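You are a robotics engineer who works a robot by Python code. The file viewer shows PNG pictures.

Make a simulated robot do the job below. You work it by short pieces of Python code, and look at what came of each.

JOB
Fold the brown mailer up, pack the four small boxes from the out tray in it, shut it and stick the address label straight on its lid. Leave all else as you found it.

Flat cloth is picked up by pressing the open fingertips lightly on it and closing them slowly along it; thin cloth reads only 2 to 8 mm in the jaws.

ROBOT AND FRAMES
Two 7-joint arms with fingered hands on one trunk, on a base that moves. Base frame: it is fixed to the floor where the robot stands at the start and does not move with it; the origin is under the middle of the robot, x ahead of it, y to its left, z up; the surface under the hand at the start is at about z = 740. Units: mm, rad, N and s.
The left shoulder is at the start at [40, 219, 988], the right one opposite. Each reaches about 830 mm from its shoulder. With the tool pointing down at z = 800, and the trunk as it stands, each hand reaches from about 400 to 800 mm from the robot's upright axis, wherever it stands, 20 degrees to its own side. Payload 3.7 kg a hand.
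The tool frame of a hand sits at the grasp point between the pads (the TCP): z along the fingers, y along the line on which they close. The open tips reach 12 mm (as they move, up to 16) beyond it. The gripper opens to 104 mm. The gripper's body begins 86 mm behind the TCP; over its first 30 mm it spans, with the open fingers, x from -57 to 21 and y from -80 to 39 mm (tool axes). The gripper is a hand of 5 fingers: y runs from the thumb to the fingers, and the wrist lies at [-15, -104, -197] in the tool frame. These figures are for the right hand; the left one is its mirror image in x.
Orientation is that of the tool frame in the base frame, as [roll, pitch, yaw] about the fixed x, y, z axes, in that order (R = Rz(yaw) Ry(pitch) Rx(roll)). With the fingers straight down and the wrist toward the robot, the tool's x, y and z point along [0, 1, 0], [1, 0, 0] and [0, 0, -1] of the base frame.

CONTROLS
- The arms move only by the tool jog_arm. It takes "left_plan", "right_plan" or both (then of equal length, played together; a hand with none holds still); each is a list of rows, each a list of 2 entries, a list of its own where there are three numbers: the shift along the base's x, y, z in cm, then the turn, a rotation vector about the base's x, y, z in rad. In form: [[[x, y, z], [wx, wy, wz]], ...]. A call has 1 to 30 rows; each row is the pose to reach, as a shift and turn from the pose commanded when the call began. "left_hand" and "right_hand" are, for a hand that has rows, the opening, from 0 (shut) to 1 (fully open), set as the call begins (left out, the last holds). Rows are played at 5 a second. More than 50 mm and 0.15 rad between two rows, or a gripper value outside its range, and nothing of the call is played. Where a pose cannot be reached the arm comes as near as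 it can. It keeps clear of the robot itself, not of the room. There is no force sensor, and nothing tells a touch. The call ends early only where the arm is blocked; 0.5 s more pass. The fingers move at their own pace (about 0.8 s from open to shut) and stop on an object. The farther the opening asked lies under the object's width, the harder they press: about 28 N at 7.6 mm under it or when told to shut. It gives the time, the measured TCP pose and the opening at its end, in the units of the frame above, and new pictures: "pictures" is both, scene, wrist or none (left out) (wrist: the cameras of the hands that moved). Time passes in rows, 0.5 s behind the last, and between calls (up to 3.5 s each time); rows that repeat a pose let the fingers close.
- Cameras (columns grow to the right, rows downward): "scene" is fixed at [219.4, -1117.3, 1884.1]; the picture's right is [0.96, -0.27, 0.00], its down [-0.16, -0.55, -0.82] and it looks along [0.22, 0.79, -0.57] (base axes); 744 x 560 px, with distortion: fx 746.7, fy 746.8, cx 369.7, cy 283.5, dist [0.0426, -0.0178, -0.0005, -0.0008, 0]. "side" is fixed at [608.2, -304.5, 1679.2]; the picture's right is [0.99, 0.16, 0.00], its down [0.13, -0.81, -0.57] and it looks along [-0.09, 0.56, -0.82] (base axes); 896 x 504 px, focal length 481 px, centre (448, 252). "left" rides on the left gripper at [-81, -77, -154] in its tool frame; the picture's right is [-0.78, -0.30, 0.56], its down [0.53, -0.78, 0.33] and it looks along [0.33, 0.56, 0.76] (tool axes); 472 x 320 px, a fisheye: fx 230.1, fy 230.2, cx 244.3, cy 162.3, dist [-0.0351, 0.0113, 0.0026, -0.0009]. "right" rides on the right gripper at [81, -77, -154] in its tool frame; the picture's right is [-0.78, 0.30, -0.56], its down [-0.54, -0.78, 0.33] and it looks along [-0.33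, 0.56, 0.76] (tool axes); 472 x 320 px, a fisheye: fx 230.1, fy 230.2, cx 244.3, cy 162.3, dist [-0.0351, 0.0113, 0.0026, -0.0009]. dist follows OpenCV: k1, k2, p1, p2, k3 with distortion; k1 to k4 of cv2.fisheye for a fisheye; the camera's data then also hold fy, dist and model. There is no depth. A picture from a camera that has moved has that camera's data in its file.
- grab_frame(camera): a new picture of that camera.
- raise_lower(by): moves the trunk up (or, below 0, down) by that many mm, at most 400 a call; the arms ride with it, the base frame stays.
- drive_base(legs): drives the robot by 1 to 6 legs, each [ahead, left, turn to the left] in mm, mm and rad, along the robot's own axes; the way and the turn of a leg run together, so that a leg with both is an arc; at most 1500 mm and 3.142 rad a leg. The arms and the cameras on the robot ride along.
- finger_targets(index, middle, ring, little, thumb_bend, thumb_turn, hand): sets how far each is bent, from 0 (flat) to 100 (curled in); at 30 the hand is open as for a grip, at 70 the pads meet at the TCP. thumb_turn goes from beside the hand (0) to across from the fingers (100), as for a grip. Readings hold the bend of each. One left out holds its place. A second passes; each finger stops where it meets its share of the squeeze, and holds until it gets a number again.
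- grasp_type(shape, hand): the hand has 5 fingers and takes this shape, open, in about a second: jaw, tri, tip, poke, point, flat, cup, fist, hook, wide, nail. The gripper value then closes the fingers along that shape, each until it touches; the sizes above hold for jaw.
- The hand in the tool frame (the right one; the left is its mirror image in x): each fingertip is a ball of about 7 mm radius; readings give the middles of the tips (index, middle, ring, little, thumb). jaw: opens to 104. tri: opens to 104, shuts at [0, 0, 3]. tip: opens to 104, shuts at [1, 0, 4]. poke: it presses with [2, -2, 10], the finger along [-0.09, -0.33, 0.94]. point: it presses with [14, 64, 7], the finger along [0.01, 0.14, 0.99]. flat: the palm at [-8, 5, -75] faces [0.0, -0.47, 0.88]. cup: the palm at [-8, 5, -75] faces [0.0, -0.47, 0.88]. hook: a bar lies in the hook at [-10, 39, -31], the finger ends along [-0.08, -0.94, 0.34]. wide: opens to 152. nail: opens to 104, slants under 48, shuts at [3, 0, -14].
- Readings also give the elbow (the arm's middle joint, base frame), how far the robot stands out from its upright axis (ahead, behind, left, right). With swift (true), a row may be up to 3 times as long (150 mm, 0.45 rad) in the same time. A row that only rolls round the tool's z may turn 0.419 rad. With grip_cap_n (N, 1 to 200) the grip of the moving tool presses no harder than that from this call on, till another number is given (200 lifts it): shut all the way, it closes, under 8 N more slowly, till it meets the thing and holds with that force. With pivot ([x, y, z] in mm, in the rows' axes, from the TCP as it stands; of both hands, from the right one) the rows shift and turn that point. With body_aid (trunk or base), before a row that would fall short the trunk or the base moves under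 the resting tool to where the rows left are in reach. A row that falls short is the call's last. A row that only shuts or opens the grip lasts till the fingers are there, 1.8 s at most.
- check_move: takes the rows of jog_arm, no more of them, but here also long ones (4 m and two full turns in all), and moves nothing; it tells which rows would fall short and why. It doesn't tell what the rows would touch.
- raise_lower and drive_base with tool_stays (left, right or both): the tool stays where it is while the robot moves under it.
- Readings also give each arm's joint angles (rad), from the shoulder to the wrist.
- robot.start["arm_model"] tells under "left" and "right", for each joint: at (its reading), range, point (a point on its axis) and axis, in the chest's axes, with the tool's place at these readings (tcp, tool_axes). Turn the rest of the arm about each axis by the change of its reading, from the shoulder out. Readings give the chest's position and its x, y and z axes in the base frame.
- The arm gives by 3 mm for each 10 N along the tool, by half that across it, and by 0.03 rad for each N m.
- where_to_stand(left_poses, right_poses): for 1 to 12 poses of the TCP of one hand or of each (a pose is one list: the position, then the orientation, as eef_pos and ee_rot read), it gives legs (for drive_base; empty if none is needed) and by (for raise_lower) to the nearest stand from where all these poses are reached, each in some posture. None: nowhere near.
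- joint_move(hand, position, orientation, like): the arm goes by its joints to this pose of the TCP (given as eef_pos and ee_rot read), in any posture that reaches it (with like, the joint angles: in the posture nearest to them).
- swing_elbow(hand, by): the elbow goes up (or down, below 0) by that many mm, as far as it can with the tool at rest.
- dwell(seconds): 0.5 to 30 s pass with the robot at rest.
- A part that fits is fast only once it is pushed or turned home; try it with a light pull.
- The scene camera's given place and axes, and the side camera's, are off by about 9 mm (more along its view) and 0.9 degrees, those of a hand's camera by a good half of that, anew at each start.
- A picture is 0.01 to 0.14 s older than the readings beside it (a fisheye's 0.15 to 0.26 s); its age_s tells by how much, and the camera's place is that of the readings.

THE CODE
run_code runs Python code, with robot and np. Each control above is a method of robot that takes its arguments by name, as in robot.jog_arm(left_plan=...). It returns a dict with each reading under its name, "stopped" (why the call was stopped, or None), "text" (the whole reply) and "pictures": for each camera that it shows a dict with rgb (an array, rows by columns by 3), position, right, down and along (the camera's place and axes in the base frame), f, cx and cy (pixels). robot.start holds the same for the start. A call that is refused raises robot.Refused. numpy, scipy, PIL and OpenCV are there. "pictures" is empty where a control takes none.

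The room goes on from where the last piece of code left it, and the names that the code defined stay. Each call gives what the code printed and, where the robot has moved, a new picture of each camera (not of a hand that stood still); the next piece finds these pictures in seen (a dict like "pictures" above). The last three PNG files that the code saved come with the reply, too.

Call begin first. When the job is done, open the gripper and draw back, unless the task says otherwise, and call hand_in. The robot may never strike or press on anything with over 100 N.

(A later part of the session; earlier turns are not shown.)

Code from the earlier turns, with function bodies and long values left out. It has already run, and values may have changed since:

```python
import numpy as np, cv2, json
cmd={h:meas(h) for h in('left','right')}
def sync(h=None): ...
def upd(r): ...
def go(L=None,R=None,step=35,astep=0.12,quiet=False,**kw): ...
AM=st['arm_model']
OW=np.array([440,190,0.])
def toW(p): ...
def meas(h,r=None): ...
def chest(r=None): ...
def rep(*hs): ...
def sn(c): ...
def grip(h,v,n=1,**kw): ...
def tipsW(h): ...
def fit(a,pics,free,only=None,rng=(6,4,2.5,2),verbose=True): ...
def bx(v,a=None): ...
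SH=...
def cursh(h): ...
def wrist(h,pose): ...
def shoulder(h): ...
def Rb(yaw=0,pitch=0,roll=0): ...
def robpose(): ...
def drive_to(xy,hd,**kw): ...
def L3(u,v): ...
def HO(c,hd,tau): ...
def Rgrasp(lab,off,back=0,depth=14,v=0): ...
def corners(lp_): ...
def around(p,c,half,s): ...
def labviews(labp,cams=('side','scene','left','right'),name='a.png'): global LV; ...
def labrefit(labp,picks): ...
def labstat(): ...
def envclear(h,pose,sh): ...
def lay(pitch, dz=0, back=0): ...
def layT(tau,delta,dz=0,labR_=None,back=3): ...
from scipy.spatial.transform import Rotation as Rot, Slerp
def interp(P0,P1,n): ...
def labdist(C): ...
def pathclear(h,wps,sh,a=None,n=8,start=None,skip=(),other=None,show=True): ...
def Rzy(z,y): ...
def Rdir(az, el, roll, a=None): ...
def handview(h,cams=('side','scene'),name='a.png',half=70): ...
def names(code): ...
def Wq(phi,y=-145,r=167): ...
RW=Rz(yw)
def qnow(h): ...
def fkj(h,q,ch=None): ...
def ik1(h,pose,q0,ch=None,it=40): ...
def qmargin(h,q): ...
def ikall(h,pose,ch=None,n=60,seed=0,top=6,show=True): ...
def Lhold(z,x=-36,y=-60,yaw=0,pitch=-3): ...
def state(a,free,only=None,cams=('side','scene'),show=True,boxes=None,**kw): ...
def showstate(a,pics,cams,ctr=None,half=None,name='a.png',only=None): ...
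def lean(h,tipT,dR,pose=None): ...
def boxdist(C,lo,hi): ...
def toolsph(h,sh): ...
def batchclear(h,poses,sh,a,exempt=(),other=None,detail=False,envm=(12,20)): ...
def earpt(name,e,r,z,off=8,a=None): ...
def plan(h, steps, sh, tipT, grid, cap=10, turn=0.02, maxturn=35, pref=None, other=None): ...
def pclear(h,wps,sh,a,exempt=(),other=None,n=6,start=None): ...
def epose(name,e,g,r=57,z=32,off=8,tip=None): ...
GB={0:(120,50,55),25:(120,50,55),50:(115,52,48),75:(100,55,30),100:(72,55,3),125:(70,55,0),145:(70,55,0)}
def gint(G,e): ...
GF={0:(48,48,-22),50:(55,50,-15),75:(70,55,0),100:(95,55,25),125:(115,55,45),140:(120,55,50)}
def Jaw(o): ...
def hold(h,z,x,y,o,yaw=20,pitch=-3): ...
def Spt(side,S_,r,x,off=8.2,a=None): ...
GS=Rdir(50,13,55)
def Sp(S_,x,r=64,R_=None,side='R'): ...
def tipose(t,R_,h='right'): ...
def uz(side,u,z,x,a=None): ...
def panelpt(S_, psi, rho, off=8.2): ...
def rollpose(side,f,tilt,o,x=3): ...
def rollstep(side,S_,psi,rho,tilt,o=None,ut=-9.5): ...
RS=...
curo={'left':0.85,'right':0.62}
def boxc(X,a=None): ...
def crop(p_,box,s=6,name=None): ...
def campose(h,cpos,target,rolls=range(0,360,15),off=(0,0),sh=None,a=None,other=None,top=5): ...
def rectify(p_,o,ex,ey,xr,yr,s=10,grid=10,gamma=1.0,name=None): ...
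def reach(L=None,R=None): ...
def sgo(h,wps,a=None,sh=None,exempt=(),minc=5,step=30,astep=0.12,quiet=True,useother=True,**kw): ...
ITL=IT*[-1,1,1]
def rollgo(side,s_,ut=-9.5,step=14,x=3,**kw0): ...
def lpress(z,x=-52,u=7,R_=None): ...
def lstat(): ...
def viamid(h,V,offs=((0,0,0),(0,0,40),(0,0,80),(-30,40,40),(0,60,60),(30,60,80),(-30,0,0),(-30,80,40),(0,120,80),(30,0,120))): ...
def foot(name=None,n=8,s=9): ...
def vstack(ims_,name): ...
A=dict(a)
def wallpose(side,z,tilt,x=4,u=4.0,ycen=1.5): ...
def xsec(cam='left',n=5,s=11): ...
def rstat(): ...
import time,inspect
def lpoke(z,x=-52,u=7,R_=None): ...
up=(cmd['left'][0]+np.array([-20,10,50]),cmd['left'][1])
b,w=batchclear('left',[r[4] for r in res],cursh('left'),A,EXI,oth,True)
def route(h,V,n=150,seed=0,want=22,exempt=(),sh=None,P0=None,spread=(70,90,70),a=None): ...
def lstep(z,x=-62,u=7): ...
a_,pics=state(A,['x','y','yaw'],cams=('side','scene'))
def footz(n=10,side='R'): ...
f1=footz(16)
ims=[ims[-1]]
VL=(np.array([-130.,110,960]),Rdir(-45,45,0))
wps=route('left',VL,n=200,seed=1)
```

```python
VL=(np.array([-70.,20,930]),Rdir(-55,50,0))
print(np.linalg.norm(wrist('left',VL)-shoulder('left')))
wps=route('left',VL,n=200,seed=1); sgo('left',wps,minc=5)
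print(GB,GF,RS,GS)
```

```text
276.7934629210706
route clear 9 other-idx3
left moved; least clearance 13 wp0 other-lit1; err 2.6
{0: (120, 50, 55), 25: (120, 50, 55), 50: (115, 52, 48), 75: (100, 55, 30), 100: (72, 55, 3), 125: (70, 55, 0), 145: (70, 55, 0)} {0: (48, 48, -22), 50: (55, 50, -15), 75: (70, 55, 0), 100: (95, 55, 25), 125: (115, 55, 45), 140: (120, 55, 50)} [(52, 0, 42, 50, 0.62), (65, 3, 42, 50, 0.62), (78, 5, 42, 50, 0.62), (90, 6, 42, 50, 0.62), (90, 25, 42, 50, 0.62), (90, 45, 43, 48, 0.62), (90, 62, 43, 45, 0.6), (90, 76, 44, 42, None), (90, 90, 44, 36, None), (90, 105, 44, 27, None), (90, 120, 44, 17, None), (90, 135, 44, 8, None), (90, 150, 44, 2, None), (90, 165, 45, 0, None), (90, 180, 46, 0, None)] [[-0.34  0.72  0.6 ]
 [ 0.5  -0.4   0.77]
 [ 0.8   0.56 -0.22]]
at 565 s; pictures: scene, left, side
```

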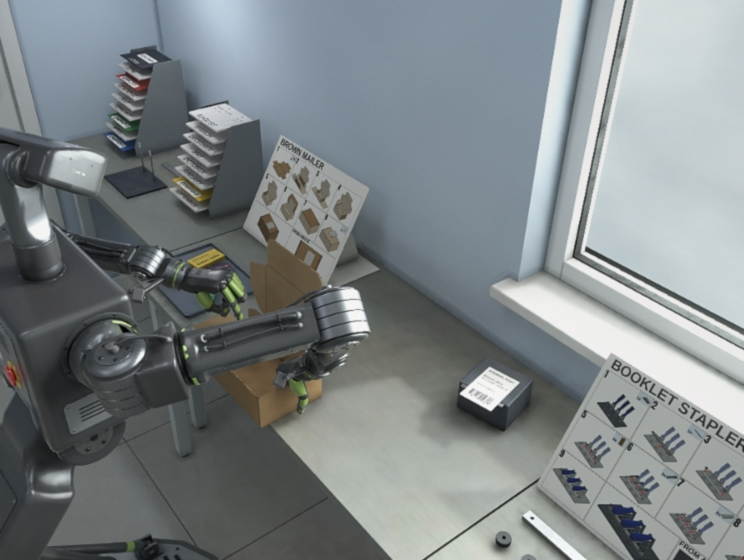

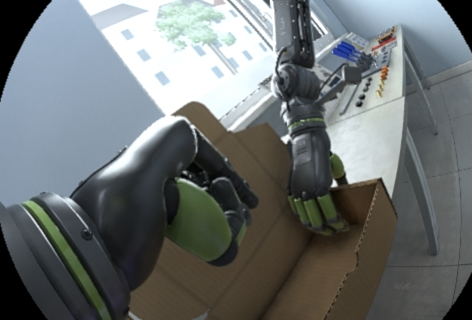

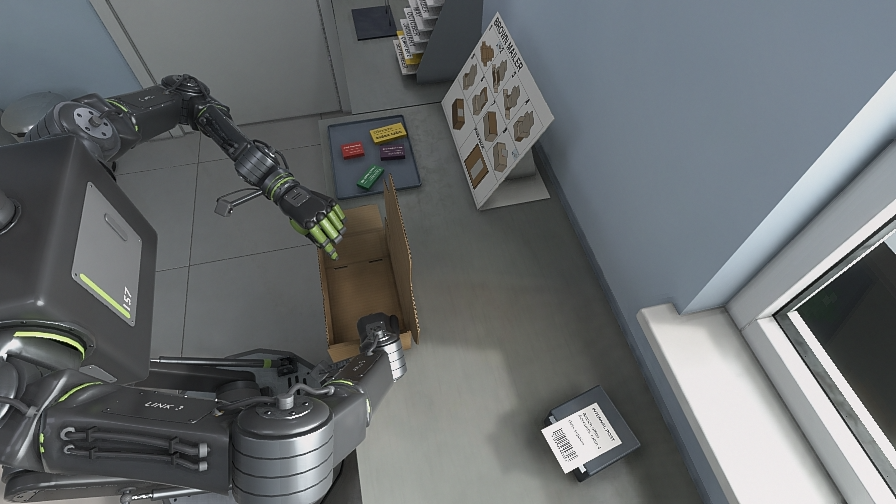

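```python
grip('right',0.42,n=3); curo['right']=0.42
up=(cmd['right'][0]+np.array([0,0,110.]),cmd['right'][1])
b,w=batchclear('right',interp(cmd['right'],up,10),cursh('right'),A,(),None,True); print(b.round(),w)
print(reach(R=[up]))
if b.min()>3:
    upd(robot.raise_lower(by=110)); sync(); rep(); print(chest()[0], robpose())
```

```text
[13. 13. 13. 13. 13. 13. 18. 26. 27. 27.] ['IR-mid3' 'IR-mid3' 'IR-mid3' 'IR-mid3' 'IR-mid3' 'IR-mid3' 'IR-mid3' 'IR-mid3' 'lid-palm' 'lid-palm']
True
left pos [ -70.59   21.17 1019.1 ] err [0. 0. 0.] rerr [0. 0. 0.] w 0.0 q [0.55, 1.04, -0.96, 2.34, 0.6, -0.34, 0.42] elb [-340.  445. 1092.]
right pos [ -30.9  -113.66  852.9 ] err [0. 0. 0.] rerr [0. 0. 0.] w 42.6 q [1.77, 0.47, -2.52, 1.7, -0.25, 0.31, 1.55] elb [-110. -382. 1273.]
[-451.7   -46.63 1233.6 ] (array([-458.17,  -44.75]), np.float64(3.1101429857562373))
at 568 s; pictures: scene, right, left, side
```

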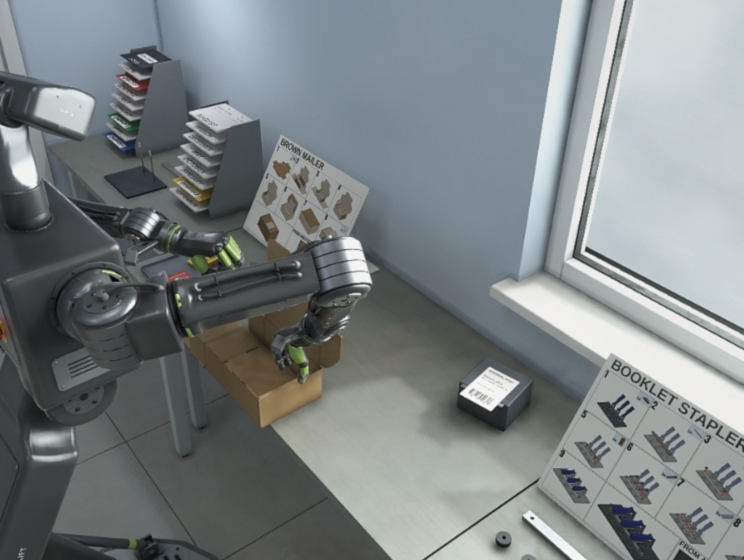

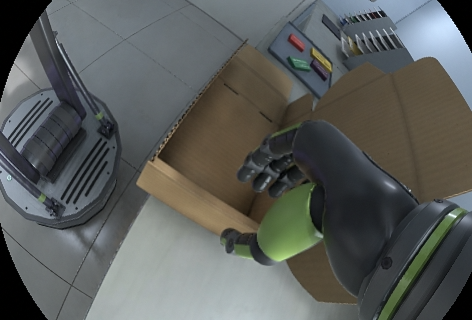

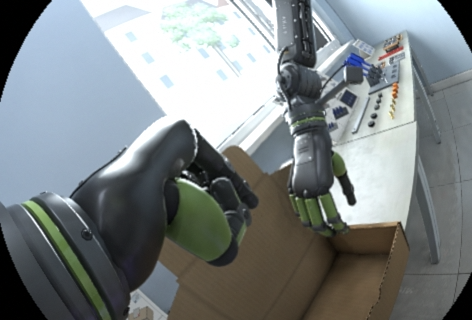

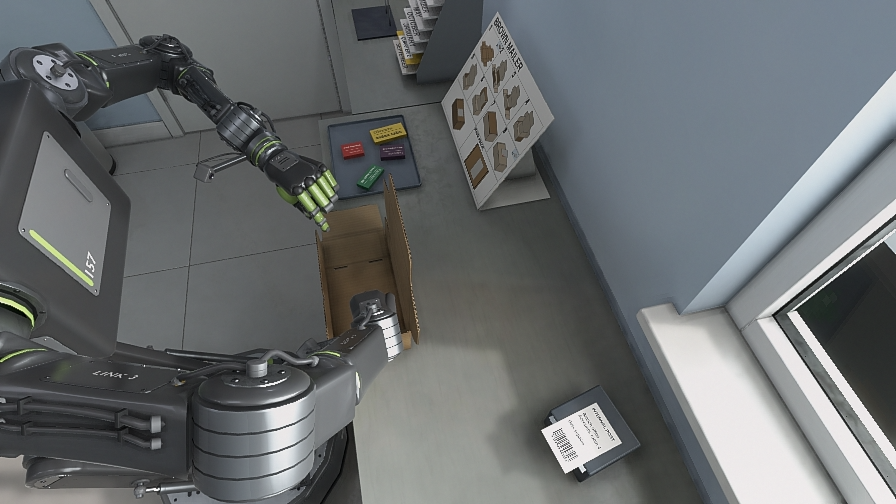

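```python
VR=(np.array([-90.,-170,920]),Rb(20,-3,0))
print(np.linalg.norm(wrist('right',VR)-shoulder('right')))
wps=route('right',VR,n=100,seed=1); sgo('right',wps,minc=5); rep()
a_,pics=state(A,['x','y','yaw','F','B'],cams=('side','scene','right'))
print(a_)
```

```text
246.79817063651518
right hand would fall short: row 3 (row 3: joint 5, 7 at its end (1 is at the shoulder); short by 10.0 mm and 0.122 rad; another posture of the arm reaches the last pose; with body_aid the robot looks for a place from which the rows are in reach)
right hand would fall short: row 3 (row 3: joint 5, 7 at its end (1 is at the shoulder); short by 3.0 mm and 0.105 rad; another posture of the arm reaches the last pose; with body_aid the robot looks for a place from which the rows are in reach)
right hand would fall short: row 3 (row 3: joint 5, 7 at its end (1 is at the shoulder); short by 3.0 mm and 0.122 rad; another posture of the arm reaches the last pose; with body_aid the robot looks for a place from which the rows are in reach)
right hand would fall short: row 3 (row 3: joint 5, 7 at its end (1 is at the shoulder); short by 1.0 mm and 0.105 rad; another posture of the arm reaches the last pose; with body_aid the robot looks for a place from which the rows are in reach)
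right hand would fall short: row 3 (row 3: joint 5, 7 at its end (1 is at the shoulder); short by 7.0 mm and 0.105 rad; another posture of the arm reaches the last pose; with body_aid the robot looks for a place from which the rows are in reach)
right hand would fall short: row 3 (row 3: joint 5, 7 at its end (1 is at the shoulder); short by 5.0 mm and 0.122 rad; another posture of the arm reaches the last pose; with body_aid the robot looks for a place from which the rows are in reach)
Traceback (most recent call last):
  File "code176", line 4, in <module>
    wps=route('right',VR,n=100,seed=1); sgo('right',wps,minc=5); rep()
  File "code164", line 26, in route
    raise RuntimeError('no route')
RuntimeError: no route
at 568 s; pictures: scene, side
```

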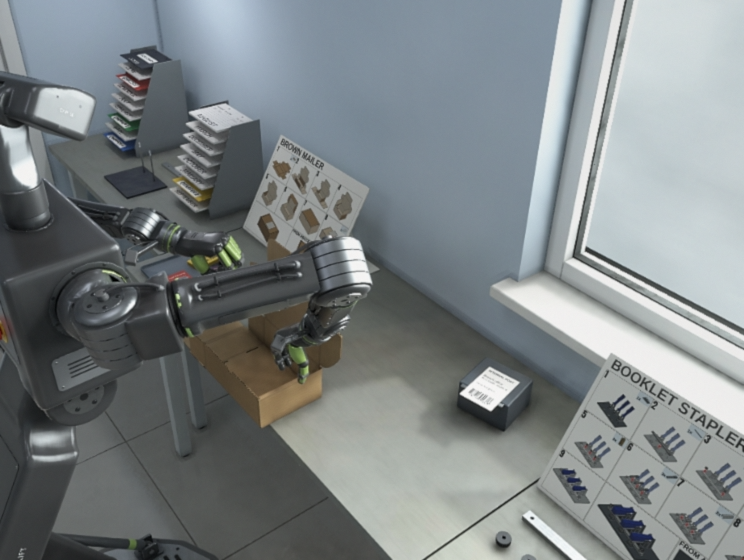

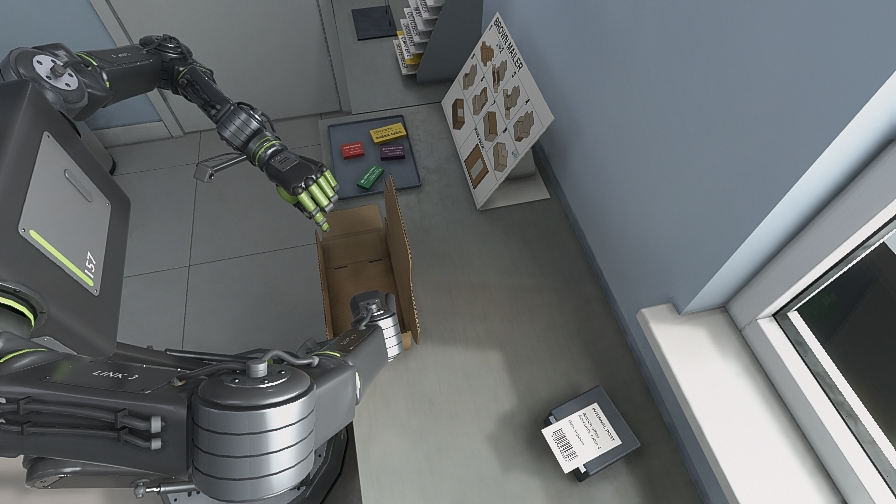

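```python
sgo('right',[(cmd['right'][0]+np.array([-5,0,25.]),cmd['right'][1])],minc=5)
drive_to((-540,90),0)
rep()
VR=(np.array([-60.,-60,900]),Rb(25,-10,0))
print(np.linalg.norm(wrist('right',VR)-shoulder('right')))
wps=route('right',VR,n=100,seed=1); sgo('right',wps,minc=5); rep()
```

```text
right moved; least clearance 28 wp0 lid-palm; err 1.5
robot (array([-536.54,   85.72]), np.float64(-0.3276037850286997)) chest [-533.43   86.72 1234.3 ]
left pos [-147.92  133.2  1018.7 ] err [0. 0. 0.] rerr [0. 0. 0.] w 0.0 q [0.56, 1.04, -0.96, 2.34, 0.61, -0.34, 0.42] elb [-395.  573. 1092.]
right pos [-122.03   -4.78  877.5 ] err [0. 0. 0.] rerr [0. 0. 0.] w 42.6 q [1.85, 0.48, -2.55, 1.77, -0.24, 0.31, 1.58] elb [-217. -272. 1296.]
357.20891601570634
route clear 22 other-idx1
right moved; least clearance 54 wp2 lid-ring1; err 0.9
left pos [-147.31  133.92 1019.3 ] err [0.62 0.72 0.6 ] rerr [-0.06 -0.11  0.06] w 0.0 q [0.56, 1.04, -0.98, 2.34, 0.6, -0.34, 0.44] elb [-395.  569. 1089.]
right pos [-59.7  -59.12 899.8 ] err [ 0.3   0.88 -0.2 ] rerr [ 0.18  0.41 -0.12] w 42.6 q [0.18, 0.25, -0.18, 2.03, -2.7, 1.34, 3.02] elb [-421. -209.  933.]
at 576 s; pictures: scene, right, left, side
```

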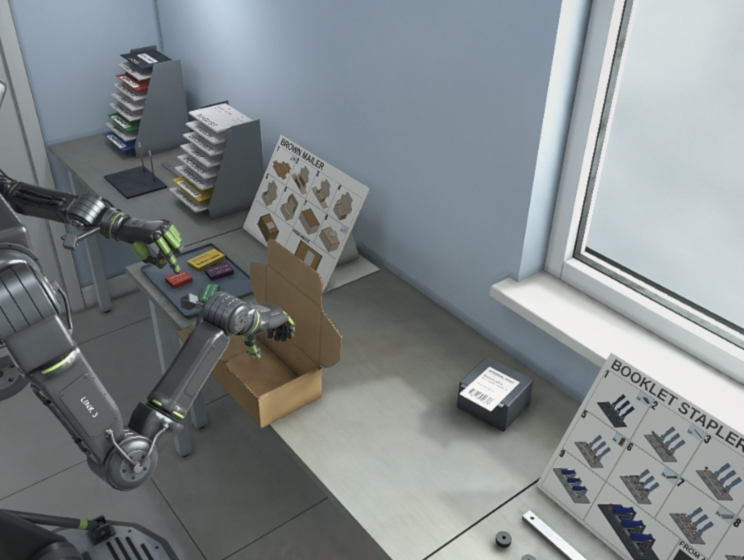

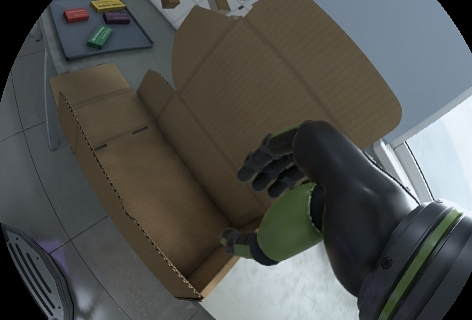

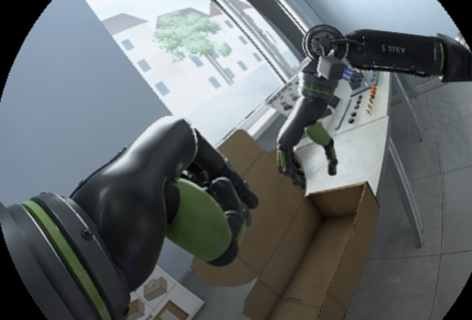

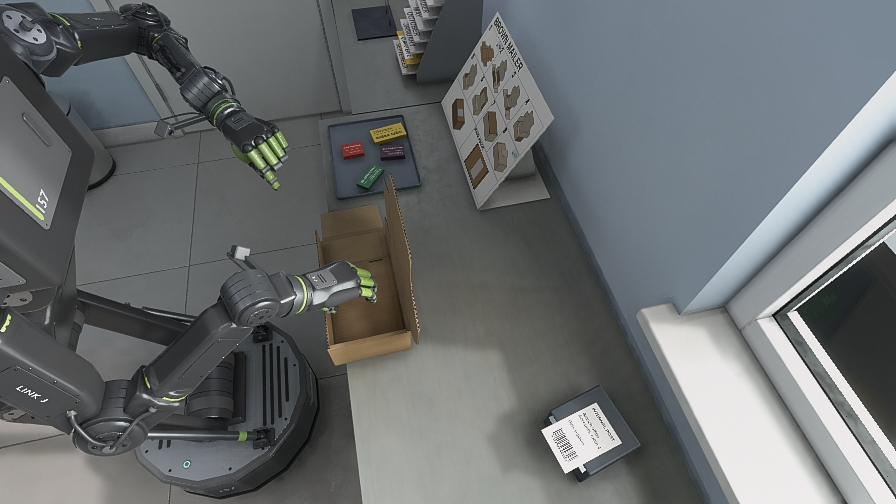

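```python
a_,pics=state(A,['x','y','yaw','F','B','lid'],cams=('side','scene','right'))
print(a_); print(AM['right']['range']); print(AM['left']['range'])
```

```text
{'x': -39.3, 'y': 2.0, 'yaw': 0.6, 'F': 90.3, 'B': 91.4, 'lid': -8.4} n [527, 420, 404] med 0.49
{'x': np.float64(-39.31058634759677), 'y': np.float64(1.9669390266645188), 'yaw': np.float64(0.5610797805878968), 'F': np.float64(90.33974823337167), 'B': np.float64(91.3697877871676), 'lid': np.float64(-8.432379595165871), 'WR': 0, 'BER': np.float64(91.97830847415605), 'FER': 90, 'SR': 90, 'PR': 86, 'IR': 94}
[[-1.15192, 2.96706], [-0.40143, 2.56563], [-2.56563, 2.56563], [0.03491, 2.51327], [-2.86234, 2.86234], [-2.00713, 2.00713], [-3.00197, 3.00197]]
[[-1.15192, 2.96706], [-0.40143, 2.56563], [-2.56563, 2.56563], [0.03491, 2.51327], [-2.86234, 2.86234], [-2.00713, 2.00713], [-3.00197, 3.00197]]
at 576 s; pictures: a.png
```

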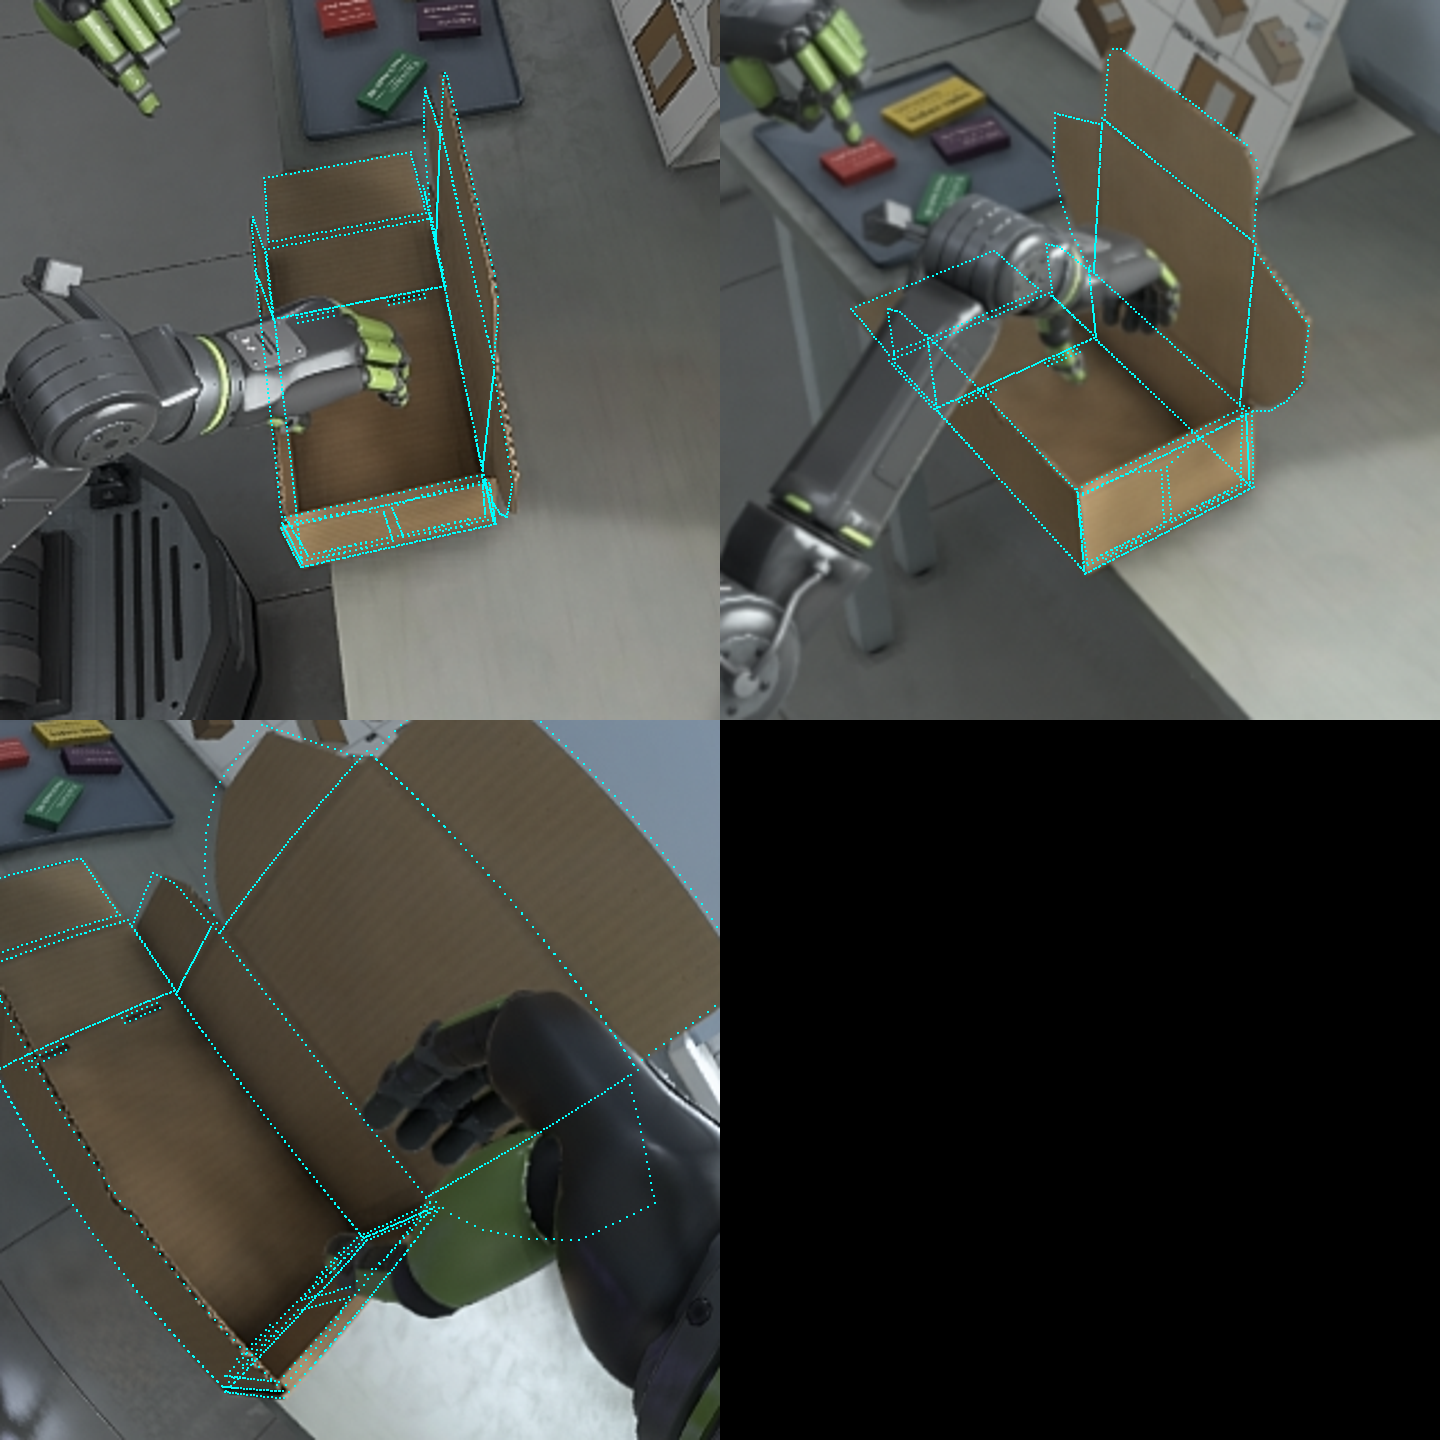

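```python
a1=dict(A); a1.update(x=-39.3,y=2,yaw=0.6,F=90.3,B=85.5,lid=0.5)
a1=fit(a1,pics,['x','y','yaw','F','B'])
A.update(a1)
mir=lambda g:(-g[0],g[1],-g[2])
HR=hold('right',742,-15,-40,0.85)
othH=(HR,Jaw(0.85))
print('hold clear',batchclear('right',[hold('right',760,-15,-40,0.85)],Jaw(0.85),A,(),None,True))
for name,G in (('BEL',GB),('FEL',GF)):
    for e in (-12,0,25,50,75,100,125,137):
        a2=dict(A); a2[name]=max(e,0)
        if name=='FEL': a2['BEL']=92
        P=epose(name,e,mir(gint(G,e)),tip=ITL)
        b,w=batchclear('left',[P],SH['pointS'],a2,[(name,'idx')],othH,True)
        print(name,e,b.round(),w,P[0].round(),wrist('left',P).round())
print(shoulder('left'),shoulder('right'))
```

```text
{'x': -39.6, 'y': 2.1, 'yaw': 0.7, 'F': 90.7, 'B': 85.1} n [574, 455, 416] med 0.5
hold clear (array([9.8]), array(['base-mid3'], dtype=object))
BEL -12 [-1.] ['tray-palm'] [ 35. 225. 742.] [ 57. 421. 847.]
BEL 0 [-2.] ['tray-palm'] [ 23. 228. 742.] [ 45. 424. 847.]
BEL 25 [-1.] ['tray-palm'] [ -2. 226. 742.] [ 21. 422. 847.]
BEL 50 [-0.] ['tray-palm'] [-20. 213. 740.] [ -5. 409. 846.]
BEL 75 [0.] ['tray-flange'] [-28. 192. 737.] [-35. 389. 843.]
BEL 100 [3.] ['tray-flange'] [-28. 168. 736.] [-83. 359. 838.]
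BEL 125 [8.] ['tray-wrist'] [-20. 144. 737.] [-76. 335. 838.]
BEL 137 [7.] ['tray-wrist'] [-13. 134. 737.] [-69. 325. 838.]
FEL -12 [28.] ['SL-idx3'] [-137.  224.  737.] [-234.  406.  823.]
FEL 0 [24.] ['SL-idx3'] [-126.  227.  737.] [-222.  409.  823.]
FEL 25 [18.] ['IL-mid2'] [-102.  224.  737.] [-191.  409.  824.]
FEL 50 [16.] ['IL-th1'] [-80. 212. 736.] [-164.  399.  825.]
FEL 75 [10.] ['tray-flange'] [-70. 192. 737.] [-126.  383.  838.]
FEL 100 [3.] ['tray-flange'] [-70. 167. 737.] [-85. 364. 840.]
FEL 125 [16.] ['SL-ring2'] [-79. 145. 741.] [-61. 337. 855.]
FEL 137 [11.] ['FEL-th3'] [-86. 136. 743.] [-62. 325. 859.]
[-496.09  306.37 1232.42] [-497.43 -131.62 1232.87]
at 576 s; pictures: none, as the robot has not moved
```

```python
VF=(np.array([-170.,-380,980]),Rb(0,-25,0))
print(np.linalg.norm(wrist('right',VF)-shoulder('right')))
sol=ikall('right',VF,n=30)
print(reach(R=[VF]))
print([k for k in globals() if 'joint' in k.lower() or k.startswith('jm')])
```

```text
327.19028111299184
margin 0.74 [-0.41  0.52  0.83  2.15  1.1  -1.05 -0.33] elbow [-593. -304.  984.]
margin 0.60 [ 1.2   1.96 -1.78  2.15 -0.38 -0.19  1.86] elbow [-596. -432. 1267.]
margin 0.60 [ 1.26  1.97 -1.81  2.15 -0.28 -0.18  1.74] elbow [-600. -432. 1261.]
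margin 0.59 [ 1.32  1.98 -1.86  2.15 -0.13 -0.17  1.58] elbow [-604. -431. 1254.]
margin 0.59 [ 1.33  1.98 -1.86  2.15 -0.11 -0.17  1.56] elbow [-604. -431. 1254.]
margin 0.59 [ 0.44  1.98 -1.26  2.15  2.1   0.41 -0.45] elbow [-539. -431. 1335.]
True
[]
at 576 s; pictures: scene, side
```

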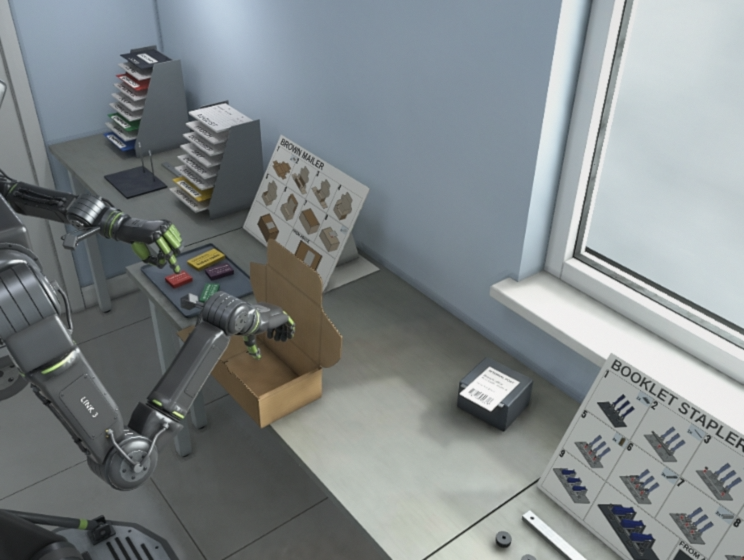

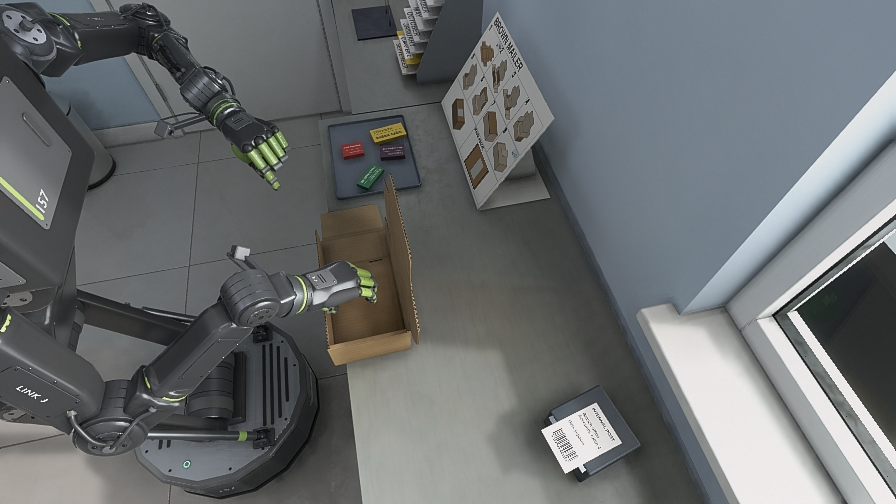

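```python
sgo('right',[(np.array([-110.,-110,960]),cmd['right'][1]),VF],minc=10); rep('right')
```

```text
right moved; least clearance 128 wp1 torso-cam; err 1.5
right pos [-170.4  -380.92  981.1 ] err [-0.4  -0.92  1.1 ] rerr [0.23 0.16 0.29] w 42.6 q [-0.1, 0.29, 0.95, 2.15, -2.15, 1.4, 2.6] elb [-515. -239.  934.]
at 580 s; pictures: scene, right, side
```

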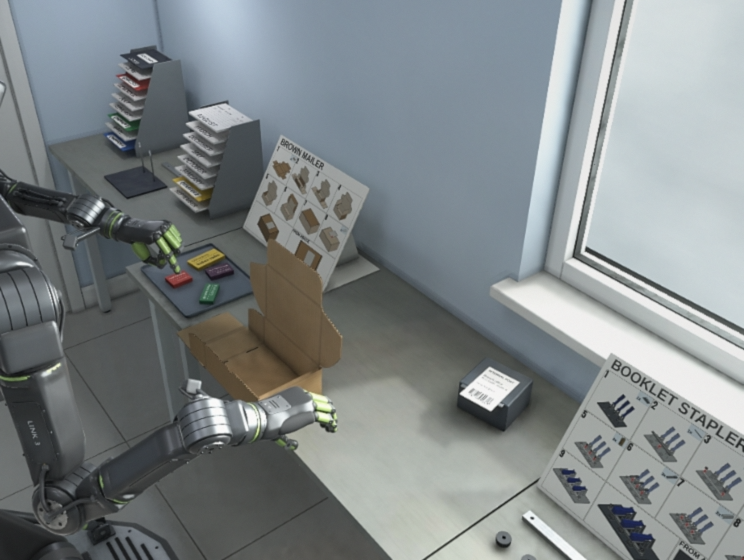

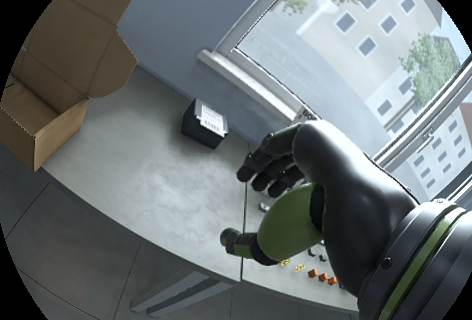

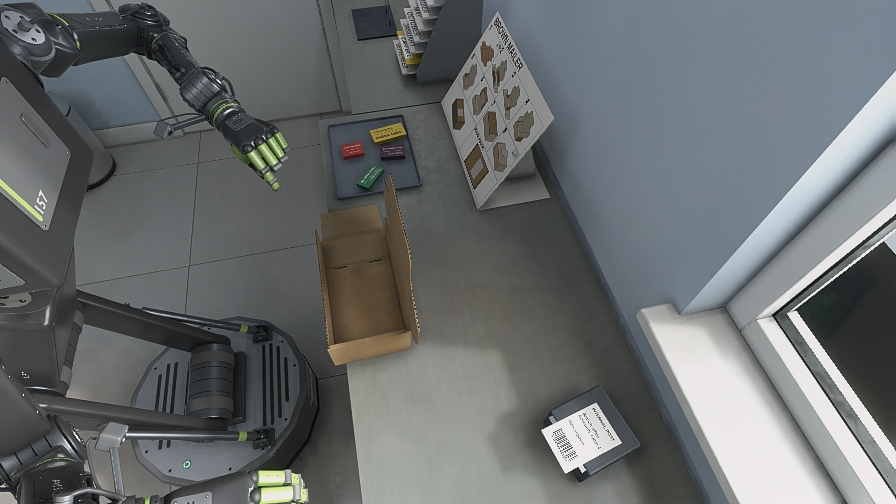

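```python
def jmove(h,like,P=None):
    P=cmd[h] if P is None else P
    pb=OW+RW@P[0]; assert np.linalg.norm(toW(pb)-P[0])<0.01
    upd(robot.joint_move(hand=h,position=[float(v) for v in pb],orientation=[float(v) for v in Rot.from_matrix(RW@P[1]).as_euler('xyz')],like=[float(v) for v in like])); sync(h); rep(h)
jmove('right',[0.0,0.5,0.4,2.15,0.9,-1.1,-0.3])
a_,pics=state(A,['x','y','yaw','F','B'],cams=('side','scene')); A.update(a_)
```

```text
right pos [-170.72 -381.44  980.4 ] err [0. 0. 0.] rerr [0. 0. 0.] w 42.6 q [-0.52, 0.6, 0.82, 2.15, 1.12, -0.94, -0.25] elb [-615. -323. 1010.]
{'x': -39.4, 'y': 2.4, 'yaw': 1.0, 'F': 90.4, 'B': 85.0} n [657, 488] med 0.46
at 585 s; pictures: scene, side, a.png
```

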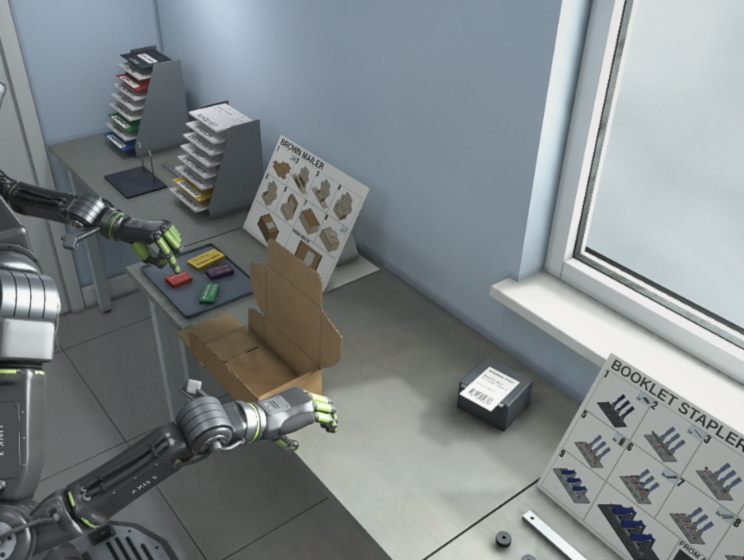

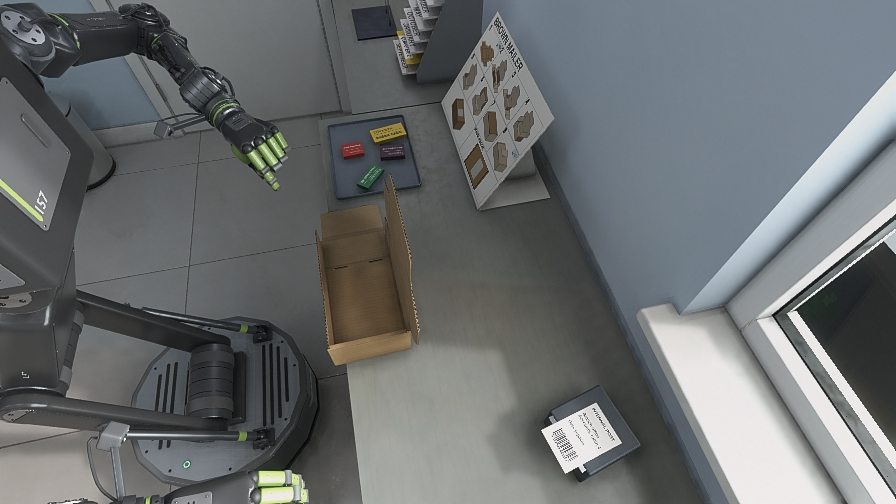

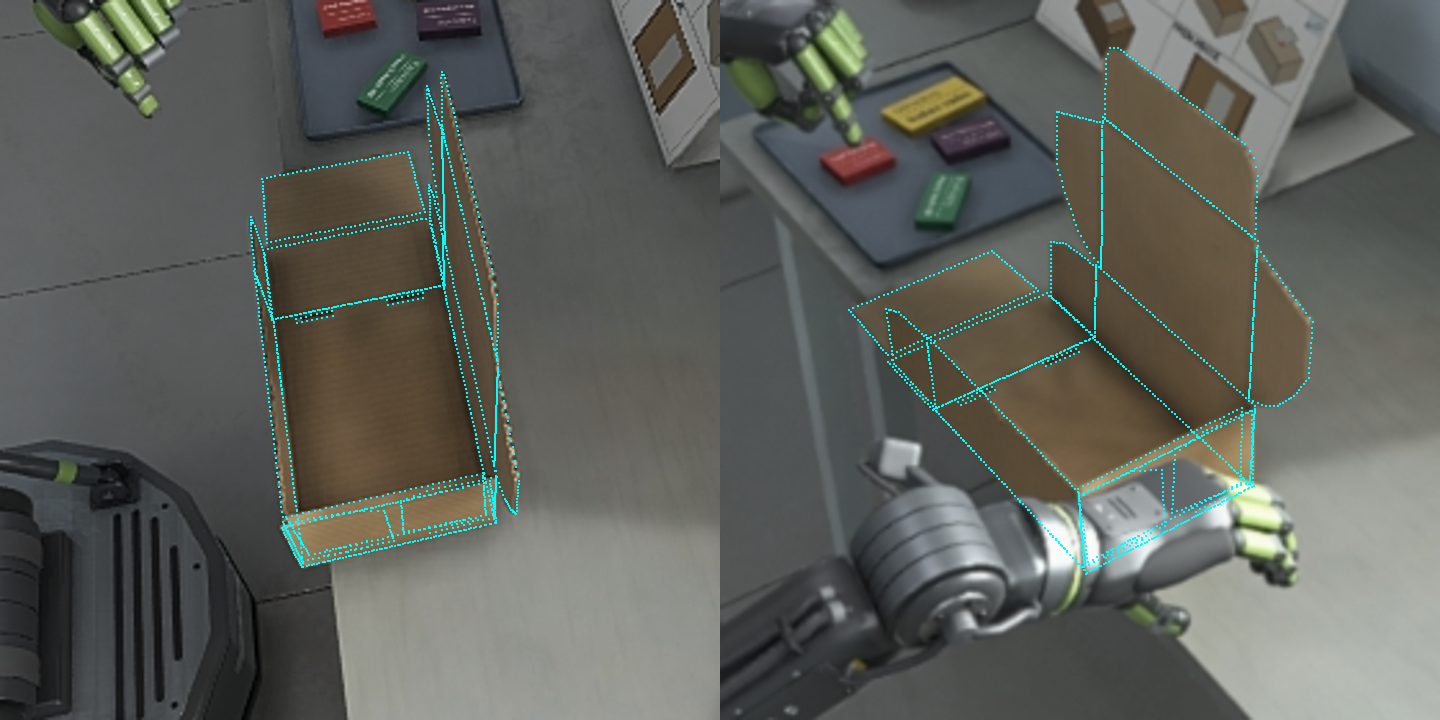

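```python
drive_to((-495,-15),0)
upd(robot.raise_lower(by=-60)); sync(); print(chest()[0]); rep()
grip('right',0.85,n=3); curo['right']=0.85
H1=hold('right',850,-15,-40,0.85)
wps=route('right',H1,n=100); sgo('right',wps,minc=8)
sgo('right',[hold('right',760,-15,-40,0.85)],minc=5)
for z in (752,749,747):
    go(R=[hold('right',z,-15,-40,0.85)],quiet=True); print(z,(meas('right')[0]-cmd['right'][0]).round(1),tipsW('right')[:,2].round(1))
rep()
```

```text
robot (array([-496.18,  -15.29]), np.float64(0.07346667156287623)) chest [-494.18  -16.21 1233.4 ]
[-495.47  -14.61 1173.1 ]
left pos [-107.45   34.85  961.6 ] err [0. 0. 0.] rerr [0. 0. 0.] w 0.0 q [0.57, 1.04, -0.97, 2.34, 0.61, -0.34, 0.43] elb [-349.  472. 1034.]
right pos [-126.48 -479.81  921.2 ] err [0. 0. 0.] rerr [0. 0. 0.] w 42.6 q [-0.52, 0.61, 0.82, 2.15, 1.12, -0.93, -0.25] elb [-568. -425.  950.]
route clear -7 table-th3
right moved; least clearance 14 wp2 PR-idx3; err 2.2
right moved; least clearance 9 wp0 base-mid3; err 1.7
752 [ 0.2  1.7 -0.3] [751.6 751.2 755.7 771.8 746.4]
749 [-1.3  0.9  2.2] [751.3 750.9 755.4 771.4 745.6]
747 [0.5 0.8 3.4] [750.8 750.4 754.8 770.8 744.5]
left pos [-107.04   35.87  960.4 ] err [ 0.41  1.02 -1.2 ] rerr [-0.13 -0.02  0.06] w 0.0 q [0.56, 1.04, -0.97, 2.34, 0.61, -0.34, 0.43] elb [-349.  472. 1034.]
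right pos [-105.16  -45.09  751.7 ] err [0.46 0.8  3.39] rerr [ 0.12 -0.46  0.04] w 88.3 q [0.1, 0.26, -0.72, 2.0, -0.02, -1.25, 0.44] elb [-409. -302.  867.]
at 598 s; pictures: scene, right, left, side
```

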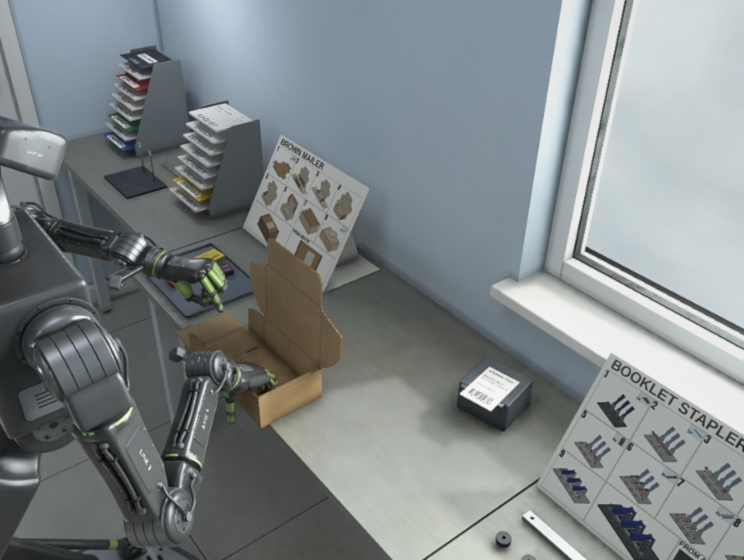

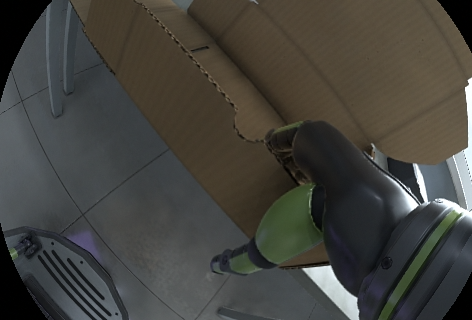

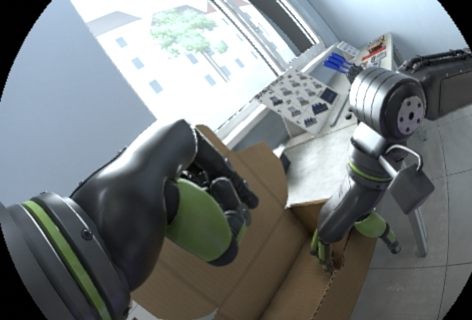

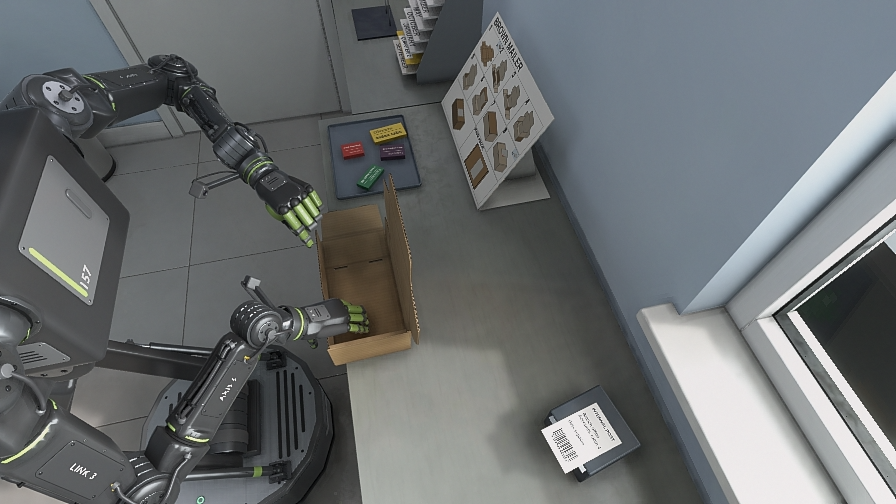

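```python
go(R=[(cmd['right'][0]+np.array([0,-40,0.]),cmd['right'][1])],step=8)
a1=dict(A); a1['y']-=40
a_,pics=state(a1,['x','y','yaw'],cams=('side','scene'))
```

```text
right pos [-104.12  -83.72  751.  ] err [1.51 2.17 2.69] rerr [ 0.25 -0.65  0.27] w 90.0 q [0.07, 0.37, -0.65, 2.05, 0.07, -1.2, 0.42] elb [-418. -339.  873.]
{'x': -41.5, 'y': -15.8, 'yaw': 1.9} n [620, 532] med 0.47
at 600 s; pictures: scene, right, side, a.png
```

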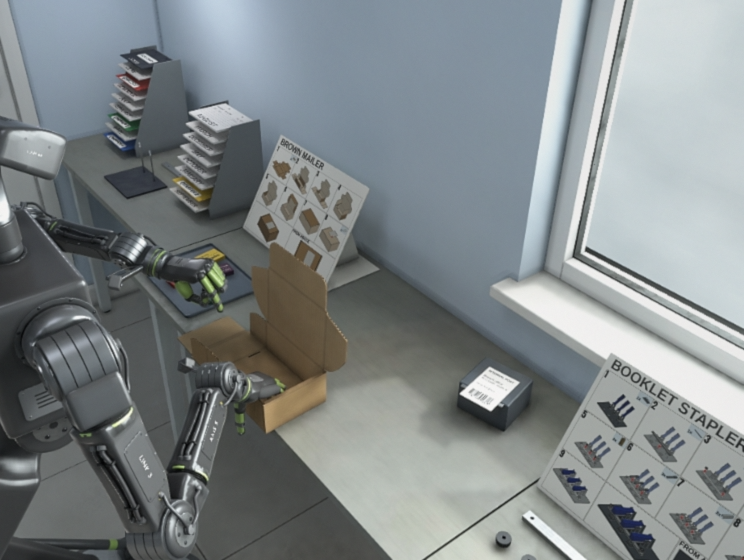

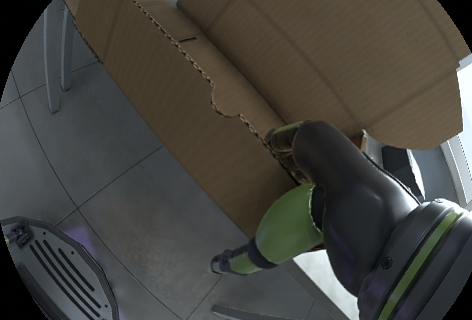

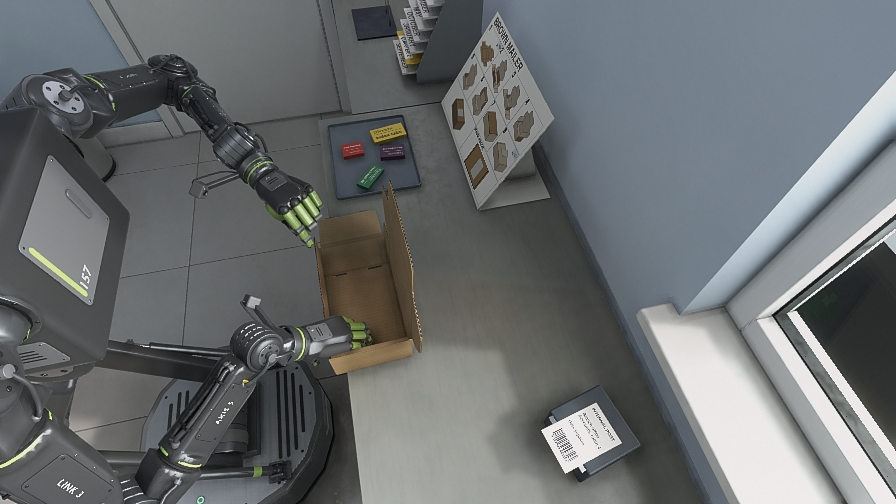

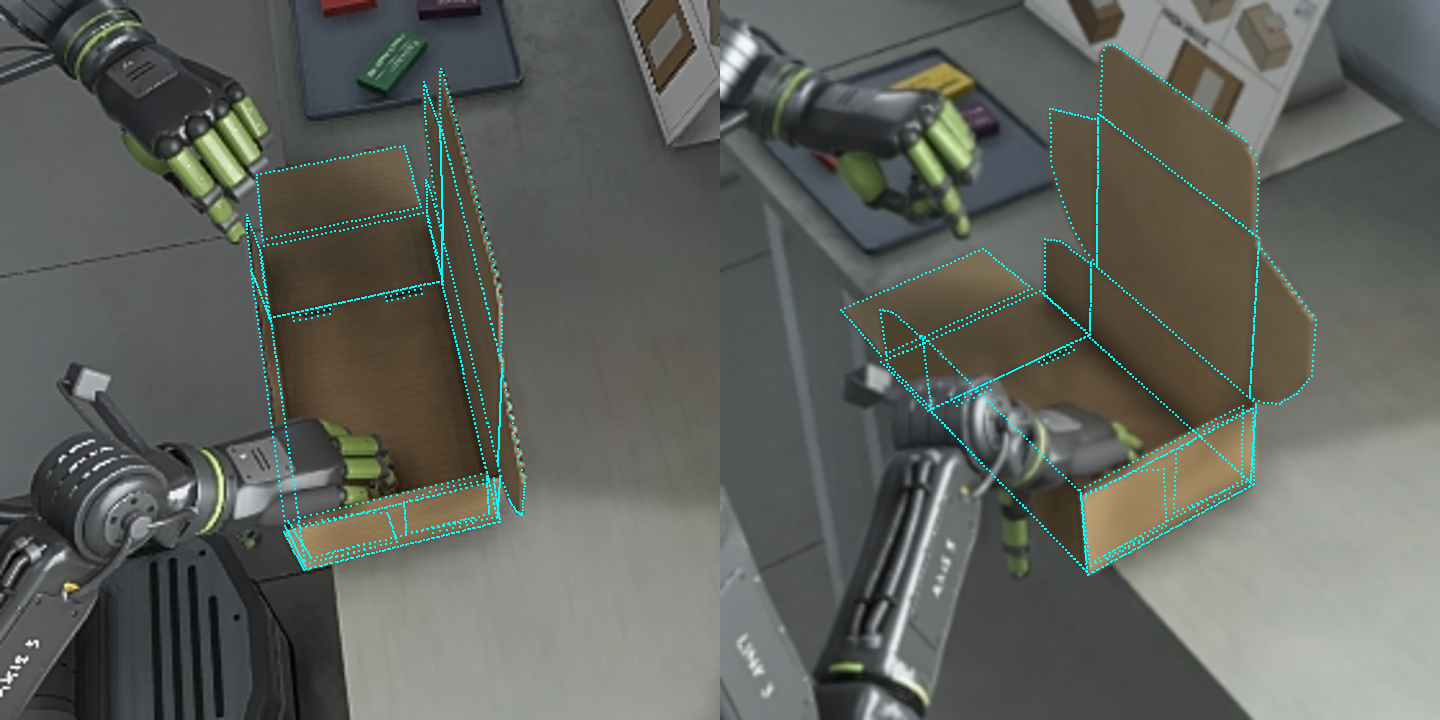

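```python
A.update(a_)
print(boxc(tipsW('right')).round(1))
go(R=[(cmd['right'][0]+np.array([0,6,12.]),cmd['right'][1])],quiet=True)
PF=(bx([-76.7,-25,48]),Rb(0,0,0))
sgo('right',[PF],minc=5,step=20)
grip('right',0.3,n=3); print(boxc(tipsW('right')).round(1))
grip('right',0,n=6,grip_cap_n=7); print(boxc(tipsW('right')).round(1)); rep('right')
```

```text
[[ -18.2  -43.4    9.3]
 [ -11.4  -58.6    9.3]
 [  -6.6  -73.9   13.3]
 [  -3.4  -89.1   29.5]
 [-114.   -83.     2.6]]
right moved; least clearance 15 wp0 base-mid3; err 2.6
[[ -56.2  -16.7   42.3]
 [ -55.3  -34.6   42.4]
 [ -55.   -51.2   46.2]
 [ -52.5  -66.2   58.3]
 [-100.1  -23.1   43.3]]
[[-71.  -16.9  43.9]
 [-73.9 -33.1  42.9]
 [-72.6 -50.2  46.2]
 [-73.1 -64.9  58.1]
 [-86.2 -23.   43.7]]
right pos [-118.49  -41.51  787.6 ] err [-1.14  1.78 -1.4 ] rerr [0.11 0.04 0.18] w 0.2 q [0.15, 0.15, -0.79, 2.08, -0.22, -1.6, 0.73] elb [-393. -267.  862.]
at 607 s; pictures: scene, right, side
```

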